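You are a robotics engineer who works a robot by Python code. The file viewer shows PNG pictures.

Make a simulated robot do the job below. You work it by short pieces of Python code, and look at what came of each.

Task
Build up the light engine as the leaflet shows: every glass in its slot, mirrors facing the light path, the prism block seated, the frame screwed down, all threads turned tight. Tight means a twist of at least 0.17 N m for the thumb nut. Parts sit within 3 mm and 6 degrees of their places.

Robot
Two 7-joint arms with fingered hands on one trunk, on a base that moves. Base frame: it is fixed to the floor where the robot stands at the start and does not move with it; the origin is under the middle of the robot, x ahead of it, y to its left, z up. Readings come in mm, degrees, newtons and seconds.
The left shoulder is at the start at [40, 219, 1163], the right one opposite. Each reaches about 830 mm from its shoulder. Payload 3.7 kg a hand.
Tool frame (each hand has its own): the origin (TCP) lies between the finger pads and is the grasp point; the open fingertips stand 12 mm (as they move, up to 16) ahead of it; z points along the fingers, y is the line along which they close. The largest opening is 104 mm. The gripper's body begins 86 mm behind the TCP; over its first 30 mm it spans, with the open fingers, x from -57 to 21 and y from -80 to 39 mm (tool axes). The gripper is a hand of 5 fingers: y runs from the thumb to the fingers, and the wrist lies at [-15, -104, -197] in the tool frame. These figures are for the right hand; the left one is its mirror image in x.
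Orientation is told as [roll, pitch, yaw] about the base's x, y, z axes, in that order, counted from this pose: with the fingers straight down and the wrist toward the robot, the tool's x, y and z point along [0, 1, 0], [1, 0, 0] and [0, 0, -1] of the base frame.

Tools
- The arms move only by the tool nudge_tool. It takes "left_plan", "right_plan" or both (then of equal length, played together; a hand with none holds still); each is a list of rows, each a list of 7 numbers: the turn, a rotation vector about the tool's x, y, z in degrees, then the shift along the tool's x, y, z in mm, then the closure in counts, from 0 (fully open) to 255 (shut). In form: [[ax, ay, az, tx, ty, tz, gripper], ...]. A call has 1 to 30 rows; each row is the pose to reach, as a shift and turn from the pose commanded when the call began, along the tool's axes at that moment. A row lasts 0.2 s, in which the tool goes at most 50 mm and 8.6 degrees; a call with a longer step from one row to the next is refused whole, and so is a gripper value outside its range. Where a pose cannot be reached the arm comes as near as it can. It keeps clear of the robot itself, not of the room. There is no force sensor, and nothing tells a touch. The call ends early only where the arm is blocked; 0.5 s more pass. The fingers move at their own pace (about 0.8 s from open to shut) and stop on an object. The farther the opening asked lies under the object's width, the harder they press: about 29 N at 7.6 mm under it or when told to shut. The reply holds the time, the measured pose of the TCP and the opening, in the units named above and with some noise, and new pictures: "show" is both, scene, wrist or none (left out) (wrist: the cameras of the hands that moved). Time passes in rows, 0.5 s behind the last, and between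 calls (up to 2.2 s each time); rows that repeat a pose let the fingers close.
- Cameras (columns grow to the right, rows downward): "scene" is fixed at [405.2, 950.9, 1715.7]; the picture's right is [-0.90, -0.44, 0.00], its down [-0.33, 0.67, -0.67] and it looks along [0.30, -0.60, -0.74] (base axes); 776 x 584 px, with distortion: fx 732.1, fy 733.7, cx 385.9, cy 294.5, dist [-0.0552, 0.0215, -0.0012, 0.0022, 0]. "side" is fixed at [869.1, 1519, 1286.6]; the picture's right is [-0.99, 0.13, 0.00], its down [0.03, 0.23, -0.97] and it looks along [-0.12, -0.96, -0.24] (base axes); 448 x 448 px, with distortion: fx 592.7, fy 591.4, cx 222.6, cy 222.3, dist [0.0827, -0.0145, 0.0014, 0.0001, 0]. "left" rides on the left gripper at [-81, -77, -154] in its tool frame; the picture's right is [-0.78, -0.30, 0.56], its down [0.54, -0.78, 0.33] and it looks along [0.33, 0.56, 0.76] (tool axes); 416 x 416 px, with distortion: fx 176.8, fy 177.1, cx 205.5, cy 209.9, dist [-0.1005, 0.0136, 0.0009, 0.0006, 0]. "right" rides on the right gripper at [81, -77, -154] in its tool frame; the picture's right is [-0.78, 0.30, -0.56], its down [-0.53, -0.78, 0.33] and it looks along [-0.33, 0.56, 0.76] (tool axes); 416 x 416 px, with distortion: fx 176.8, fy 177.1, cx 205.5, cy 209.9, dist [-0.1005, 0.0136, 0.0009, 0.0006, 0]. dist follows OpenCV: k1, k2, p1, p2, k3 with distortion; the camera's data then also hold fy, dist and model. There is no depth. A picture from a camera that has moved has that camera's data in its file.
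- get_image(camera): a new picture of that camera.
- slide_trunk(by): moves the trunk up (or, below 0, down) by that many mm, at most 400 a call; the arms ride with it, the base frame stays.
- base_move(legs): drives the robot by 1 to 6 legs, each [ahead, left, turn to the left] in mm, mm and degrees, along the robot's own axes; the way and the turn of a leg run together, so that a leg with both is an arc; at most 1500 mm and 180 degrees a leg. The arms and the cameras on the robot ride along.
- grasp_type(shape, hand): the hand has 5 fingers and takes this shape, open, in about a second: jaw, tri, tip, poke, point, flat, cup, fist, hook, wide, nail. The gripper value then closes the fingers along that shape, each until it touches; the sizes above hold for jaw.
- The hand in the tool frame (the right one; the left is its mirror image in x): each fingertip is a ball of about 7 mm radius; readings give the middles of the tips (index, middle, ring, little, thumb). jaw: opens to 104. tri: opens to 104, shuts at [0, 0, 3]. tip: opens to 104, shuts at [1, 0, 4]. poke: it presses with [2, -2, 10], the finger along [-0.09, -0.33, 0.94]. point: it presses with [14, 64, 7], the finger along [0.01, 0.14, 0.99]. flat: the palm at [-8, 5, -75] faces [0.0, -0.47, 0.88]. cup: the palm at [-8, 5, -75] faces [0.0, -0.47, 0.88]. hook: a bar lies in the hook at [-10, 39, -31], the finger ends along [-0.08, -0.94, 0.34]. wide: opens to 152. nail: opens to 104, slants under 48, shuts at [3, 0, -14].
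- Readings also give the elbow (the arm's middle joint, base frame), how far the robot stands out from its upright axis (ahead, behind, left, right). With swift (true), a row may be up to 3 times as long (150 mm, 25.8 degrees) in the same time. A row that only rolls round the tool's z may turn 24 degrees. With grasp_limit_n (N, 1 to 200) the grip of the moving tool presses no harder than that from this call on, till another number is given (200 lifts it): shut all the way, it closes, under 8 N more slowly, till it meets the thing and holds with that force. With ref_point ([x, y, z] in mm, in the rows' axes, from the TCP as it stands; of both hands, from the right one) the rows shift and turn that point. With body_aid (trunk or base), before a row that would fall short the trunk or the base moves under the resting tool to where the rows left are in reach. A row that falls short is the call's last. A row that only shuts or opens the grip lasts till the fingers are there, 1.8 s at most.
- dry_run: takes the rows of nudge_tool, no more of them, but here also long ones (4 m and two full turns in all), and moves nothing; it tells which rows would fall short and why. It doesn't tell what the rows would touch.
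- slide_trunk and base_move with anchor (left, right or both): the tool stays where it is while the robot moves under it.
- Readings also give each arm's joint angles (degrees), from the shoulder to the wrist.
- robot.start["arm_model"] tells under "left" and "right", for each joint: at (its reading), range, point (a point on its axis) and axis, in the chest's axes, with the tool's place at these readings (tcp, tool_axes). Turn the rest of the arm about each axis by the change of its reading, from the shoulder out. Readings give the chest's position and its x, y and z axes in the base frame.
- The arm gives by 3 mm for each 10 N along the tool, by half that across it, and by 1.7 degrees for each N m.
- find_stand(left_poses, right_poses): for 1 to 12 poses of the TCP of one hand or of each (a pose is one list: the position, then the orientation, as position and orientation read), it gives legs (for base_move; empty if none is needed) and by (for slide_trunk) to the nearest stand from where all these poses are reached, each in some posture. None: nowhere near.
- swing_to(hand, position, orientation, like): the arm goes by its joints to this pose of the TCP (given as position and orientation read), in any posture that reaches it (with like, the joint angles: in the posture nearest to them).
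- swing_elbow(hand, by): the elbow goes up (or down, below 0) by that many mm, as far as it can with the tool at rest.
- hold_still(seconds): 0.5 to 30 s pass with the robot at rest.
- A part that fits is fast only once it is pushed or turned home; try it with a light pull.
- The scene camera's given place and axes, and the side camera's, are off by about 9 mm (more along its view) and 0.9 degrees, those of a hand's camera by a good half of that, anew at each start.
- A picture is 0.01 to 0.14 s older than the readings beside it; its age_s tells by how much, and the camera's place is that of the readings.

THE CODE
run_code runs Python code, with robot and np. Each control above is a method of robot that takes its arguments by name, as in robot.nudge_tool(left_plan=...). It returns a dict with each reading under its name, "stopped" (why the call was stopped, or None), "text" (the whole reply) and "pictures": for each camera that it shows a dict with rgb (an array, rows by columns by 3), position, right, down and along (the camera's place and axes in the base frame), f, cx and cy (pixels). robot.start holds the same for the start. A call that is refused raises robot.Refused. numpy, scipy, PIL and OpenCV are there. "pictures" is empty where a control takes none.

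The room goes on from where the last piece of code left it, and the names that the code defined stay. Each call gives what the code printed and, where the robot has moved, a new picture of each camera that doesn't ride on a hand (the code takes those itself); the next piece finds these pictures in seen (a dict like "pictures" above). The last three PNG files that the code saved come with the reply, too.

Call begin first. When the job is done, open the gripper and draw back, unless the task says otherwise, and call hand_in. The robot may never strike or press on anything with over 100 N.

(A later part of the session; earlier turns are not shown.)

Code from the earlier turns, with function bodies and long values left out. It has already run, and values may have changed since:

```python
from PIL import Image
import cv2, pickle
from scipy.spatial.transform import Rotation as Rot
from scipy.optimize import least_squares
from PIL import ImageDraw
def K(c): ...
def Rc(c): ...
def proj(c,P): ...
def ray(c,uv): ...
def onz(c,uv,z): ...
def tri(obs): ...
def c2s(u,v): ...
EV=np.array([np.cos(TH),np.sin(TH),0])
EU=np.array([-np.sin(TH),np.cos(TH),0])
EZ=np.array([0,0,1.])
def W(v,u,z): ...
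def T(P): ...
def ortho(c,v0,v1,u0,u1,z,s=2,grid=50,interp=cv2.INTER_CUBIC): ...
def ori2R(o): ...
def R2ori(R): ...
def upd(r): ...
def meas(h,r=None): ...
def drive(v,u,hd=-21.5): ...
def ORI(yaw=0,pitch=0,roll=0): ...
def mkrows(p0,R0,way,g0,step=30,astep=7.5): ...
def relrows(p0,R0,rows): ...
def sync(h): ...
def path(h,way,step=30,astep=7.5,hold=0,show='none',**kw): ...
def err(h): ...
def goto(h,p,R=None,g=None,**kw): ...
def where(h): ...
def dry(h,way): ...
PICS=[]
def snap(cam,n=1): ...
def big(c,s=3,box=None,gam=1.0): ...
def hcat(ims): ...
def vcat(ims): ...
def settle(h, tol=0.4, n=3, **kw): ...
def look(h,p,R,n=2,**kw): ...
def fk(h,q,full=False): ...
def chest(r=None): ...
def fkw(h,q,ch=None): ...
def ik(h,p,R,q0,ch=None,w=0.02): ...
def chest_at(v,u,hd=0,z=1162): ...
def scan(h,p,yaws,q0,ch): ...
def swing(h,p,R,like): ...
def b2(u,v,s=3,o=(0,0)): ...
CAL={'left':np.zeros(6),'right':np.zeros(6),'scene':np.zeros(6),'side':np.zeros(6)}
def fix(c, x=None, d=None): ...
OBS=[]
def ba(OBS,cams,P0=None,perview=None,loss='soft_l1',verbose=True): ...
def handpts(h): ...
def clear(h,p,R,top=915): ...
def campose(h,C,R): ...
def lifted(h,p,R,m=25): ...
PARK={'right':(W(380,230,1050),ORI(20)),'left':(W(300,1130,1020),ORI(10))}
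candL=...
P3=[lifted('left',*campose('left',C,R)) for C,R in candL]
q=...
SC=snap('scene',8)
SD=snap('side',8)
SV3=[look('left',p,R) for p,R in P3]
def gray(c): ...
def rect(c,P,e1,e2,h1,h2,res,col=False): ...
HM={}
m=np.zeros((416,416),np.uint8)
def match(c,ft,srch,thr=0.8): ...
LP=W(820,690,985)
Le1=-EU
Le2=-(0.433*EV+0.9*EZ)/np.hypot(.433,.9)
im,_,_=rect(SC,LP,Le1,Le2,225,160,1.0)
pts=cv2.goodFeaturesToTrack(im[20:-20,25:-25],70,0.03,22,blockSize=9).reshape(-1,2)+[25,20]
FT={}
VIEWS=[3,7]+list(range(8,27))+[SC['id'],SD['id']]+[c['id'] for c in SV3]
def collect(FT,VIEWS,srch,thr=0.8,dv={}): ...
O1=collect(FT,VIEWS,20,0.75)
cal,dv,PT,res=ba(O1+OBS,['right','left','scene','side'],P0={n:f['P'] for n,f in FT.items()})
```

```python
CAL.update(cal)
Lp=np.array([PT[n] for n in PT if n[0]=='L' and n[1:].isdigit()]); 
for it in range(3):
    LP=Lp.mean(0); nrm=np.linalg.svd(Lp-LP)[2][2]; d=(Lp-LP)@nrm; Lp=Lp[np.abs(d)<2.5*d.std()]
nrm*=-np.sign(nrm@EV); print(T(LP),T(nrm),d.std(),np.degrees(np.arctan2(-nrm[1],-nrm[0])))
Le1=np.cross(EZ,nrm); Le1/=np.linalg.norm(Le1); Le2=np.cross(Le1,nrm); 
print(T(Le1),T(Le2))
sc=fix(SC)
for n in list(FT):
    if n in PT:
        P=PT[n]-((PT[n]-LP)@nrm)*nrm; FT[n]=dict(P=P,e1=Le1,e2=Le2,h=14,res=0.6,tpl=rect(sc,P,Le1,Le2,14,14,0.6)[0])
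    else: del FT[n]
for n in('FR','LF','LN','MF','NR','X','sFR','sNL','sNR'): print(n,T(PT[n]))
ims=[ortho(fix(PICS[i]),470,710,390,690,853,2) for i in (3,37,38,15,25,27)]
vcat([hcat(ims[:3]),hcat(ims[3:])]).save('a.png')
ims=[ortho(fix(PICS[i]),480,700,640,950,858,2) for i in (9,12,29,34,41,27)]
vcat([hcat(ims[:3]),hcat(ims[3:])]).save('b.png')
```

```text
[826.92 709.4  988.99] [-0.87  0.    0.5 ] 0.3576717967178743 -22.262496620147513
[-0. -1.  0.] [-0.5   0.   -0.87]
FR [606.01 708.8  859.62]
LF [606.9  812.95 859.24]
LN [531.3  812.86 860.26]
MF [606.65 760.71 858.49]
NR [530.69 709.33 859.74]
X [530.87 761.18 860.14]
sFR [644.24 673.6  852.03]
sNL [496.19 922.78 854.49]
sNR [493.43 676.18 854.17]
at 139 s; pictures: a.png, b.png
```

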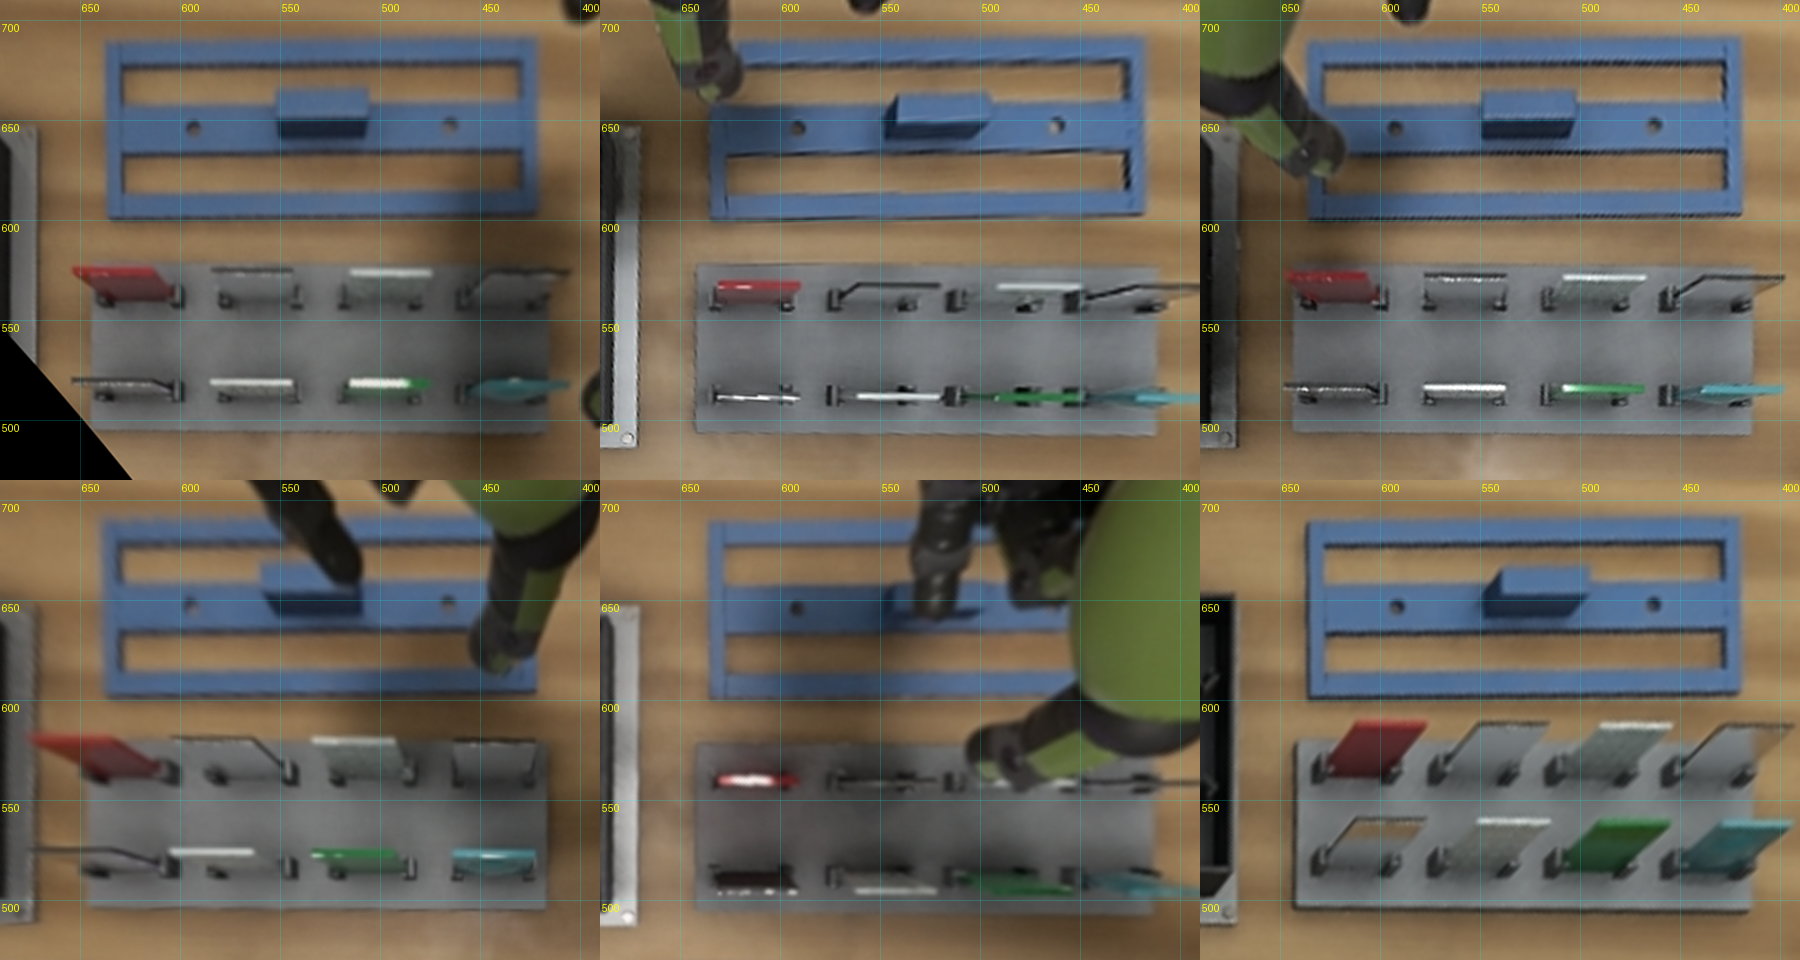

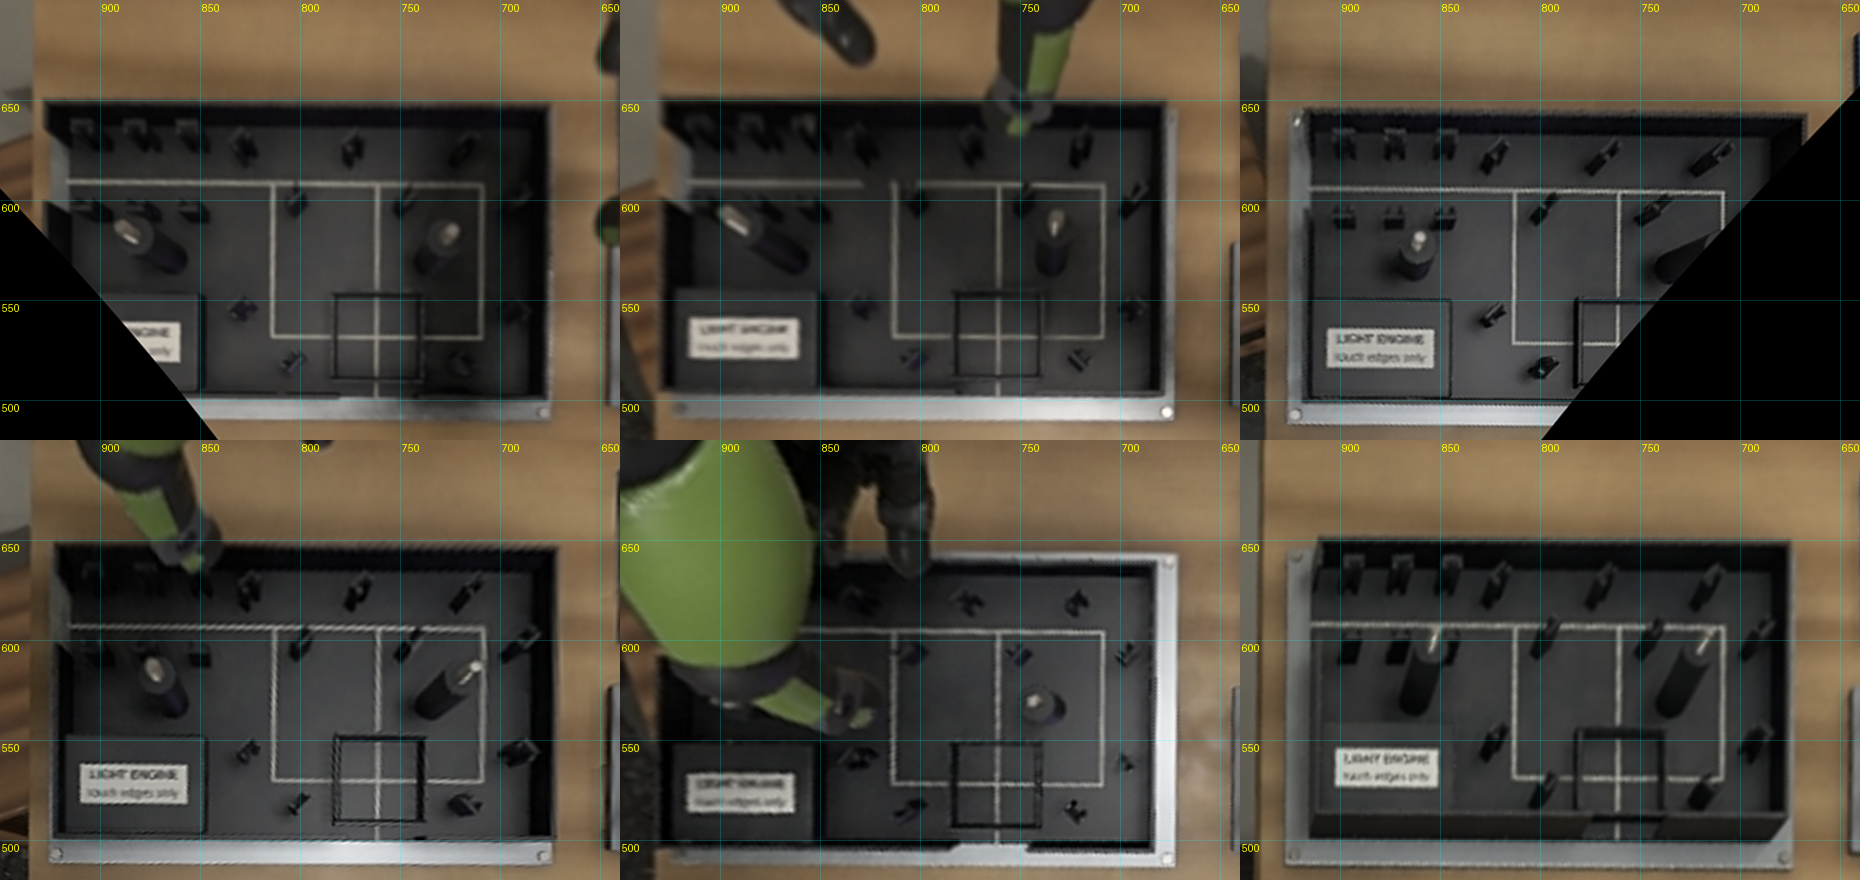

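```python
def synth(arms,h=9,res=0.4,w=1.0,blur=0.9):
    a=np.arange(-round(h/res),round(h/res)+1)*res; A,B=np.meshgrid(a,a); d=np.full(A.shape,99.)
    for (x,y) in arms:
        t=np.clip(A*x+B*y,0,99); d=np.minimum(d,np.hypot(A-t*x,B-t*y))
    return cv2.GaussianBlur(np.clip((w-d)/res+.5,0,1).astype(np.float32),(0,0),blur/res)
Lf,Rt,Up,Dn=(-1,0),(1,0),(0,-1),(0,1)
J={'FR':[Lf,Dn],'NR':[Lf,Up],'MF':[Lf,Rt,Dn],'X':[Lf,Rt,Up,Dn],'LF':[Lf,Rt,Dn],'LN':[Up,Rt]}
for n,a in J.items(): FT[n]=dict(P=PT[n],e1=-EU,e2=-EV,h=9,res=0.4,tpl=synth(a))
c38=fix(PICS[38]); c34=fix(PICS[34]); c3=fix(PICS[3])
def addf(n,c,v,u,z,h=9): 
    P=W(v,u,z); FT[n]=dict(P=P,e1=-EU,e2=-EV,h=h,res=0.4,tpl=rect(c,P,-EU,-EV,h,h,0.4)[0])
addf('fh1',c38,646,592.5,853);addf('fh2',c38,647,463,853);addf('fc1',c38,689,636,853);addf('fc2',c38,691,420,853);addf('fc3',c38,602,419,853);addf('fc4',c3,601,636,853)
addf('rc1',c38,493,643,853,7);addf('rc2',c38,494,414,853,7)
addf('sNR',c34,492,678,854,7);addf('sNL',c34,493,922,854,7)
addf('lab1',c34,528,902,870,12);addf('lab2',c34,528,866,870,12)
VIEWS=[i for i in VIEWS if i!=7]
O2=collect(FT,VIEWS,6,0.72); print(len(O2))
O2+=[(28,'sNL',np.array(b2(782,1091,6,(60,190)))),(28,'sNR',np.array(b2(1010,741,6,(60,190))))]
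cal,dv,PT,res=ba(O2,['right','left','scene','side'],P0={n:f['P'] for n,f in FT.items()},perview=(0.15,1.0))
for n in PT:
    if not n[1:].isdigit(): print(n,T(PT[n]),sum(o[1]==n for o in O2))
def tcperr(i,cal,dv):
    c=PICS[i]; a=fix(c,cal[c['cam']]); b=fix(c,cal[c['cam']],dv[i]); Rr=Rc(b).T@Rc(a)
    p=c['tcp'][0]; return T(b['position']+Rr@(p-a['position'])-p),T(np.degrees(Rot.from_matrix(Rr).as_rotvec()))
for i in dv: print(i,PICS[i]['cam'],len(res[i]),*tcperr(i,cal,dv),T(PICS[i]['tcp'][0]).round(0))
```

```text
1384
right [ 0.21 -0.52  0.36 -7.97  0.42  4.88] +- [0.06 0.05 0.05 0.46 0.4  0.43]
left [ 0.27 -0.45  0.11  2.23  2.45 -5.  ] +- [0.06 0.06 0.06 0.49 0.42 0.44]
scene [ 0.15 -0.28 -0.62 -1.85 -2.96  2.31] +- [0.07 0.07 0.05 1.24 1.42 1.28]
side [ -0.28   0.44  -1.03  -1.35 -18.38   1.01] +- [0.14 0.13 0.11 2.61 2.97 2.4 ]
{3: (33, 0.09), 8: (52, 0.08), 9: (54, 0.07), 10: (45, 0.12), 11: (45, 0.08), 12: (25, 0.1), 13: (21, 0.11), 14: (24, 0.1), 15: (63, 0.12), 16: (3, 0.2), 17: (21, 0.13), 18: (59, 0.08), 19: (46, 0.09), 20: (44, 0.07), 21: (38, 0.09), 22: (49, 0.09), 23: (35, 0.1), 24: (19, 0.11), 25: (39, 0.08), 26: (28, 0.08), 27: (88, 0.06), 28: (8, 0.61), 29: (38, 0.09), 30: (14, 0.09), 31: (14, 0.08), 32: (64, 0.06), 33: (37, 0.07), 34: (67, 0.09), 35: (16, 0.09), 36: (24, 0.1), 37: (24, 0.1), 38: (25, 0.1), 39: (36, 0.1), 40: (62, 0.09), 41: (55, 0.08), 42: (42, 0.09), 43: (29, 0.09)}
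FR [605.56 709.58 858.85] 14
LF [606.25 813.55 859.06] 19
LN [530.21 814.02 858.93] 17
MF [605.93 761.57 858.89] 17
NR [529.59 710.   858.88] 19
X [529.92 762.04 858.89] 19
fc1 [691.11 637.6  851.  ] 13
fc2 [690.35 422.01 855.03] 15
fc3 [603.26 420.12 852.97] 15
fc4 [601.9  636.84 851.36] 14
fh1 [645.25 592.96 855.64] 16
fh2 [646.11 465.11 855.33] 16
lab1 [528.08 901.4  872.99] 13
lab2 [528.03 865.89 872.85] 15
rc1 [494.31 642.55 856.61] 15
rc2 [495.12 417.04 856.69] 10
sNL [493.47 922.15 854.33] 5
sNR [492.19 679.15 854.65] 12
3 right 33 [ 0.22 -0.89  0.6 ] [0.06 0.01 0.03] [559. 448. 962.]
8 right 52 [-0.01 -0.69  1.03] [ 0.04 -0.02 -0.07] [559. 579. 947.]
9 right 54 [-1.18 -0.53 -0.97] [-0.01  0.07  0.03] [589. 690. 945.]
10 right 45 [-0.55  0.47  0.15] [-0.05  0.02  0.05] [588. 659. 947.]
11 right 45 [-0.84  0.1   0.41] [0.03 0.05 0.12] [619. 759. 948.]
12 right 25 [-1.04  0.8  -0.18] [0.1  0.06 0.04] [599. 778. 945.]
13 right 21 [-0.82  0.48 -0.87] [-0.02  0.02 -0.03] [570. 677. 946.]
14 right 24 [-0.59  1.04 -1.3 ] [-0.03  0.    0.15] [559. 558. 938.]
15 right 63 [-0.68 -0.71  0.24] [-0.06 -0.03 -0.13] [579. 468. 948.]
16 right 3 [-1.27 -0.72  0.27] [-0.06  0.11 -0.03] [576. 370. 952.]
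17 right 21 [ 0.44  0.29 -0.54] [ 0.21 -0.08  0.1 ] [667. 402. 976.]
18 right 59 [-0.75  0.12  0.31] [ 0.12  0.1  -0.05] [702. 573. 963.]
19 right 46 [0.47 0.11 1.83] [-0.01 -0.13  0.  ] [657. 595. 977.]
20 right 44 [-0.31  0.11 -0.18] [-0.01  0.02 -0.01] [658. 627. 966.]
21 right 38 [ 0.16 -1.19 -0.12] [ 0.   -0.04  0.01] [681. 733. 964.]
22 right 49 [ 0.    0.26 -0.1 ] [ 0.   -0.03  0.09] [543. 681. 959.]
23 right 35 [-0.16 -0.39  0.14] [-0.01 -0.11  0.03] [551. 635. 957.]
24 right 19 [-0.15  1.32 -0.08] [-0.04  0.01 -0.07] [546. 760. 957.]
25 right 39 [ 0.56  0.87 -0.43] [-0.03  0.07  0.01] [595. 563. 961.]
26 right 28 [-0.03 -0.44 -0.13] [-0.1   0.02 -0.04] [ 740.  493. 1036.]
29 left 38 [ 1.06 -0.34  0.2 ] [-0.05 -0.05  0.08] [596. 958. 958.]
30 left 14 [ 1.   -1.38  0.69] [-0.05 -0.06 -0.06] [596. 970. 954.]
31 left 14 [ 0.06 -0.01 -0.51] [ 0.04  0.06 -0.01] [668. 972. 958.]
32 left 64 [ 1.2  -0.21 -0.47] [ 0.04 -0.11  0.01] [721. 877. 966.]
33 left 37 [-0.59 -0.19 -0.28] [-0.01  0.06 -0.04] [638. 907. 980.]
34 left 67 [-0.51 -0.06  0.07] [ 0.03 -0.02  0.  ] [612. 822. 954.]
35 left 16 [ 1.3   0.97 -0.77] [0.07 0.02 0.08] [549. 702. 955.]
36 left 24 [1.65 0.68 0.09] [ 0.01 -0.17 -0.02] [529. 704. 958.]
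37 left 24 [ 0.15  1.31 -0.45] [ 0.01 -0.07  0.04] [626. 614. 955.]
38 left 25 [ 0.45  0.31 -0.05] [ 0.   -0.01  0.03] [605. 590. 956.]
39 left 36 [-0.31 -0.45  0.31] [-0.04  0.07 -0.02] [688. 675. 976.]
40 left 62 [ 0.12 -1.05  0.35] [-0.07  0.02 -0.01] [614. 649. 956.]
41 left 55 [1.34 0.02 0.7 ] [-0.08 -0.11  0.01] [590. 775. 962.]
42 left 42 [ 0.78 -0.39 -0.14] [-0.08  0.01  0.01] [721. 806. 967.]
43 left 29 [-0.25  0.68 -0.91] [-0.01  0.03  0.05] [ 764.  892. 1066.]
at 139 s; pictures: none, as the robot has not moved
```

```python
CAL.update(cal); DV=dict(dv)
d=(PT['LF']-PT['FR'])+(PT['LN']-PT['NR']); d2=(PT['LF']-PT['LN'])+(PT['FR']-PT['NR'])+(PT['MF']-PT['X'])
print(np.degrees(np.arctan2(-d[0],d[1])),np.degrees(np.arctan2(d2[1],d2[0])))
TH=np.radians(-22.35)
EV=np.array([np.cos(TH),np.sin(TH),0]); EU=np.array([-np.sin(TH),np.cos(TH),0]); RT=np.array([EV,EU,EZ]).T
for n in list(FT):
    if n in PT: FT[n]['P']=PT[n]
    else: del FT[n]
for n in J: FT[n]['e1']=-EU; FT[n]['e2']=-EV
for n in PT:
    if not n[1:].isdigit(): print(n,T(PT[n]))
def C(i): return fix(PICS[i],None,DV.get(i))
def localize(c,feats=None,verbose=True):
    i=c['id']; gray(c); d=np.zeros(6)
    for srch in(5,2.5):
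        cc=fix(c,None,d); O=[]
        for n,ft in FT.items():
            if feats is not None and n not in feats: continue
            m=match(cc,ft,srch,0.75)
            if m: O.append((n,m[0]))
        if len(O)<2: print('localize: too few',len(O)); return fix(c)
        P=np.array([FT[n]['P'] for n,_ in O]); uv=np.array([u for _,u in O]); w=np.array([1. if not n[1:].isdigit() else .6 for n,_ in O])[:,None]
        f=lambda x: np.r_[(w*(proj(fix(c,None,x),P)-uv)).ravel()/0.15,x/np.array([.1]*3+[1.]*3)]
        s=least_squares(f,d,loss='cauchy',f_scale=2.0,x_scale=[.1]*3+[1]*3); d=s.x
    DV[i]=d; r=np.linalg.norm(proj(fix(c,None,d),P)-uv,axis=1)
    a=fix(c); b=fix(c,None,d); Rr=Rc(b).T@Rc(a); p,R=c['tcp']; c['true']=(b['position']+Rr@(p-a['position']),Rr@R)
    if verbose: print('loc',i,'n',len(O),[n for n,_ in O if not n[1:].isdigit()],'med',np.median(r).round(2),'tcp true',T(c['true'][0]),'d',T(c['true'][0]-p))
    return b
ims=[ortho(C(i),490,580,400,655,892,3.6,10) for i in (3,37,38,15,40,27)]
vcat([hcat(ims[:2]),hcat(ims[2:4]),hcat(ims[4:])]).save('a.png')
```

```text
-22.360484629949934 -22.338459017216266
FR [601.21 713.27 858.85]
LF [601.27 817.24 859.06]
LN [525.23 817.24 858.93]
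MF [601.27 765.26 858.89]
NR [525.25 713.22 858.88]
X [525.25 765.26 858.89]
fc1 [687.2  641.81 851.  ]
fc2 [687.76 426.22 855.03]
fc3 [600.68 423.8  852.97]
fc4 [598.   640.5  851.36]
fh1 [641.61 596.89 855.64]
fh2 [643.25 469.05 855.33]
lab1 [522.56 904.61 872.99]
lab2 [522.73 869.1  872.85]
rc1 [490.37 645.55 856.61]
rc2 [492.57 420.06 856.69]
sNL [487.83 925.14 854.33]
sNR [488.03 682.14 854.65]
at 139 s; pictures: a.png
```

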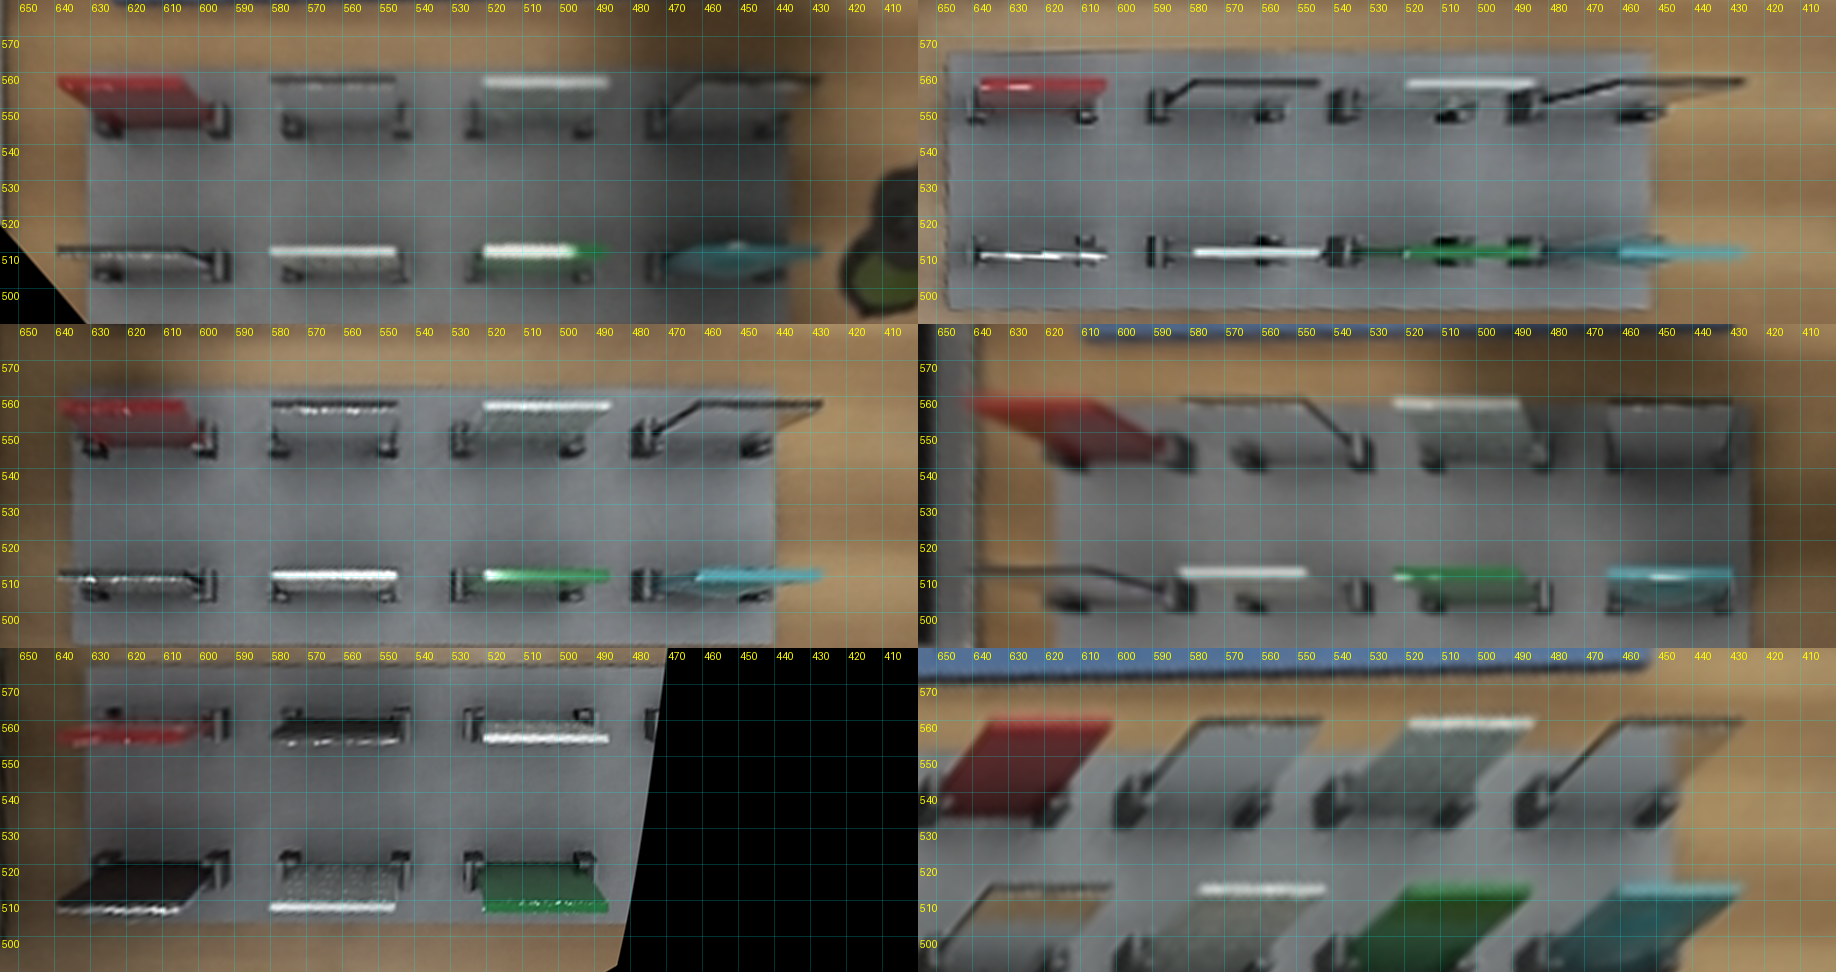

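```python
def plane_img(c,P0,e1,e2,a0,a1,b0,b1,s=4,grid=10,gam=1.0,lab=(0,0)):
    # picture on a plane: x along e1 from a0..a1, y up along e2 from b0..b1
    P=P0+e1*(a0+a1)/2+e2*(b0+b1)/2
    im,ok,_=rect(c,P,e1,-e2,(a1-a0)/2,(b1-b0)/2,1/s,True)
    im=Image.fromarray((255*(im/255.)**gam).astype(np.uint8)); d=ImageDraw.Draw(im,'RGBA')
    if grid:
        for a in np.arange(np.ceil(a0/grid)*grid,a1,grid): x=(a-a0)*s; d.line([(x,0),(x,im.size[1])],fill=(0,255,255,45)); d.text((x+2,2),'%d'%abs(a) if lab[0] else '%d'%a,fill=(255,255,0))
        for b in np.arange(np.ceil(b0/grid)*grid,b1,grid): y=(b1-b)*s; d.line([(0,y),(im.size[0],y)],fill=(0,255,255,45)); d.text((2,y+2),'%d'%b,fill=(255,255,0))
    d.text((im.size[0]-22,im.size[1]-12),str(c.get('id','')),fill=(255,0,255))
    return im
def top(c,z,v0,v1,u0,u1,s=4,grid=10,gam=1.0): return plane_img(c,W(0,0,z),-EU,EV,-u1,-u0,v0,v1,s,grid,gam,(1,0))
ims=[top(C(i),898,495,570,415,650,4) for i in (3,37,38,15,40,27)]
ims+=[plane_img(C(27),W(v,0,0),-EU,EZ,-650,-415,845,910,4,lab=(1,0)) for v in(509.5,556.5)]
ims+=[plane_img(C(i),W(509.5,0,0),-EU,EZ,-650,-415,845,910,4,lab=(1,0)) for i in(40,20)]
vcat([hcat(ims[k:k+2]) for k in range(0,10,2)]).save('a.png')
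ims=[top(C(i),877,500,640,680,925,3.9,gam=.6) for i in (29,30,34,41,12,27)]
vcat([hcat(ims[k:k+2]) for k in range(0,6,2)]).save('b.png')
```

```text
at 139 s; pictures: a.png, b.png
```

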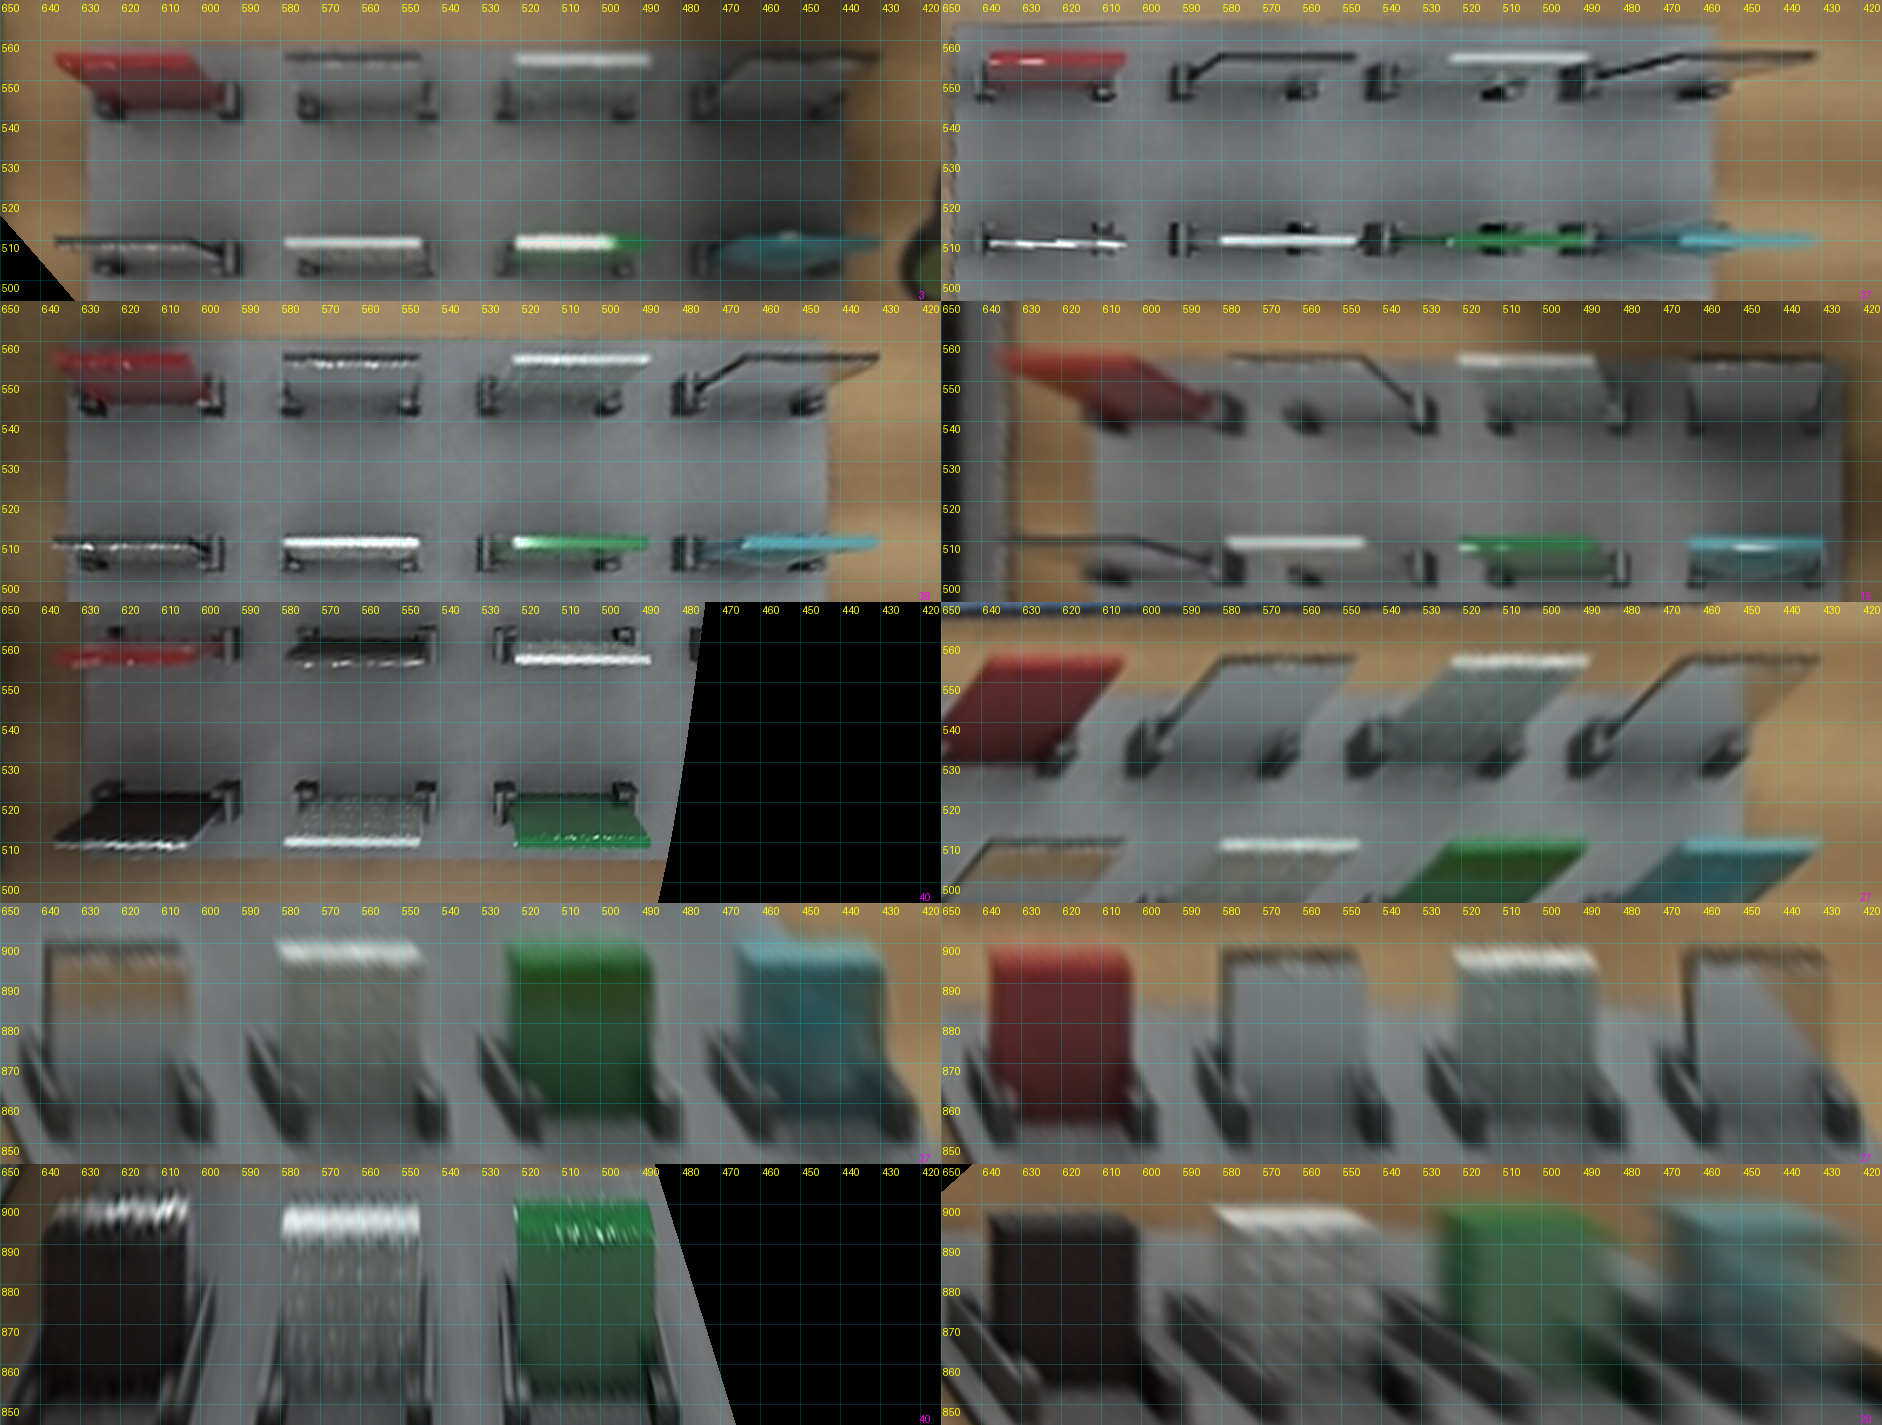

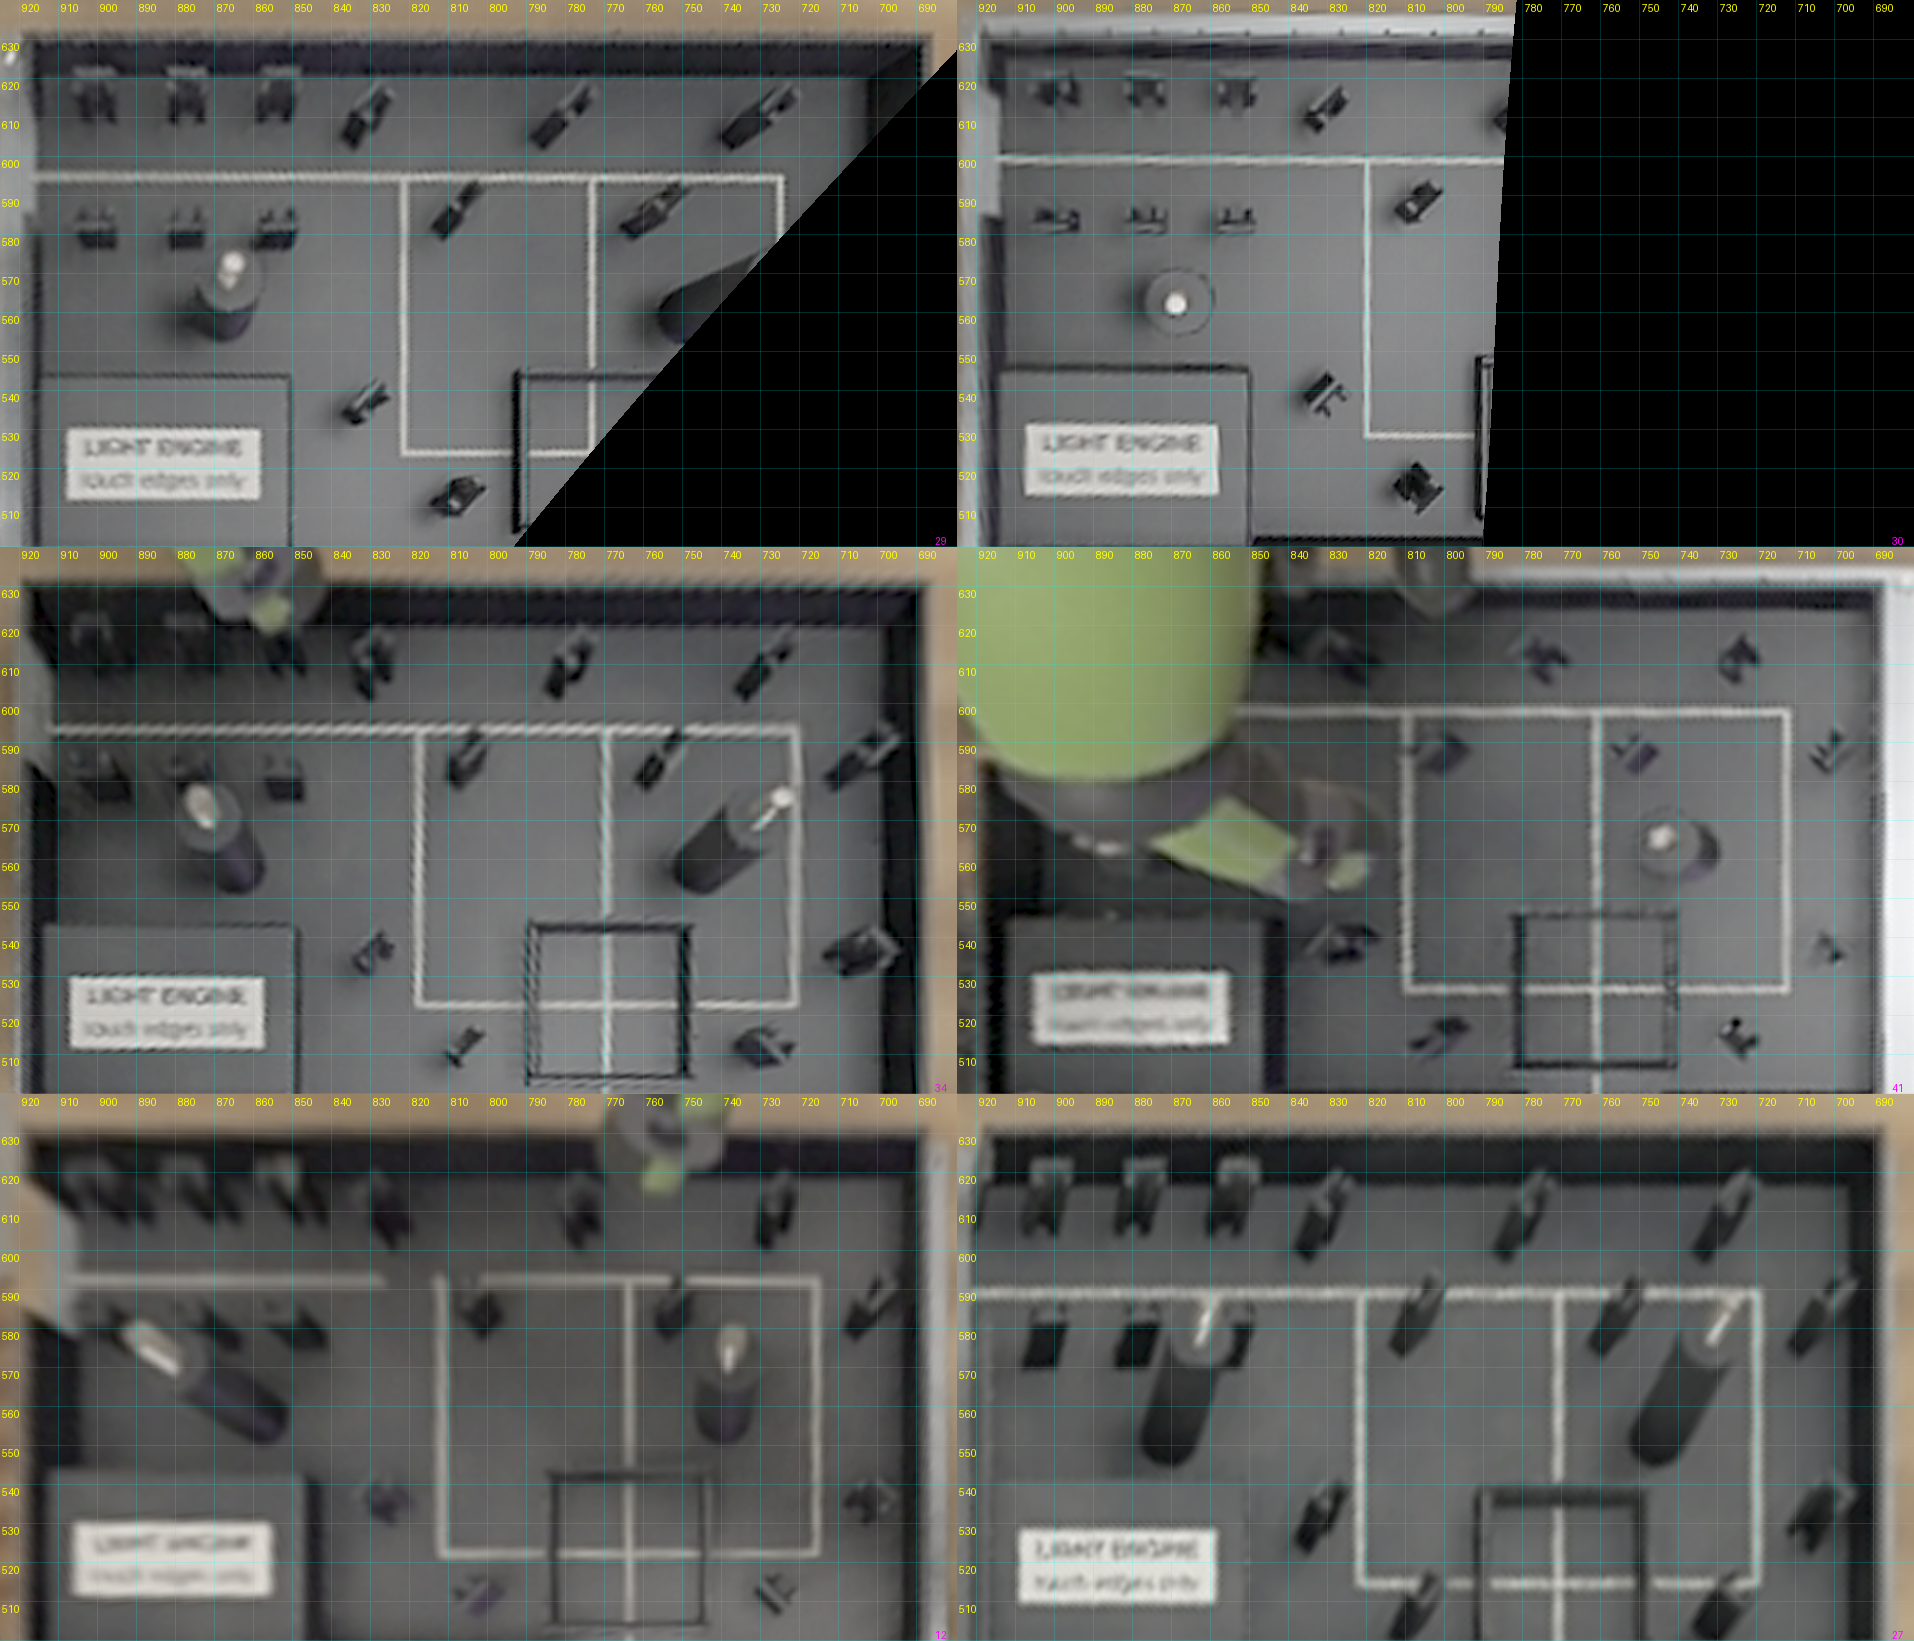

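```python
ims=[top(C(i),z,555,630,835,915,7.5,5,gam=.6) for z in (859,877) for i in (30,31,32)]
vcat([hcat(ims[:3]),hcat(ims[3:])]).save('a.png')
def crop(c,P,hw=20,s=12,gam=.8,hh=None,marks=None,lines=None):
    hh=hh or hw; p=proj(c,P)[0].round().astype(int); H,Wd=c['rgb'].shape[:2]
    x0=int(np.clip(p[0]-hw,0,Wd-2*hw)); y0=int(np.clip(p[1]-hh,0,H-2*hh))
    im=big(c,s,(x0,y0,x0+2*hw,y0+2*hh),gam); d=ImageDraw.Draw(im,'RGBA')
    f=lambda X:(proj(c,X)-[x0,y0]+.5)*s
    for X in (marks if marks is not None else []):
        x,y=f(X)[0]; d.ellipse([x-2,y-2,x+2,y+2],fill=(255,0,255,255))
    for L_,col in (lines or []):
        d.line([tuple(q) for q in f(np.array(L_))],fill=col,width=1)
    d.text((2,2),'%s  x0=%d y0=%d s=%g'%(c.get('id'),x0,y0,s),fill=(255,255,0))
    return im
ims=[crop(C(i),W(509.7,447.5,880),26,9) for i in (37,38,34,15,14,27,28,16)]
ims+=[crop(C(i),W(509.7,563,880),26,9) for i in (37,38,40,27)]
vcat([hcat(ims[k:k+4]) for k in (0,4,8)]).save('b.png')
ims=[crop(C(i),P,45,7,.6) for i,P in ((31,W(601,880,870)),(32,W(601,870,870)),(33,W(590,870,880)),(39,W(580,730,880)),(21,W(580,740,880)),(28,W(563,850,880)))]
vcat([hcat(ims[k:k+3]) for k in (0,3)]).save('c.png')
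```

```text
at 139 s; pictures: a.png, b.png, c.png
```

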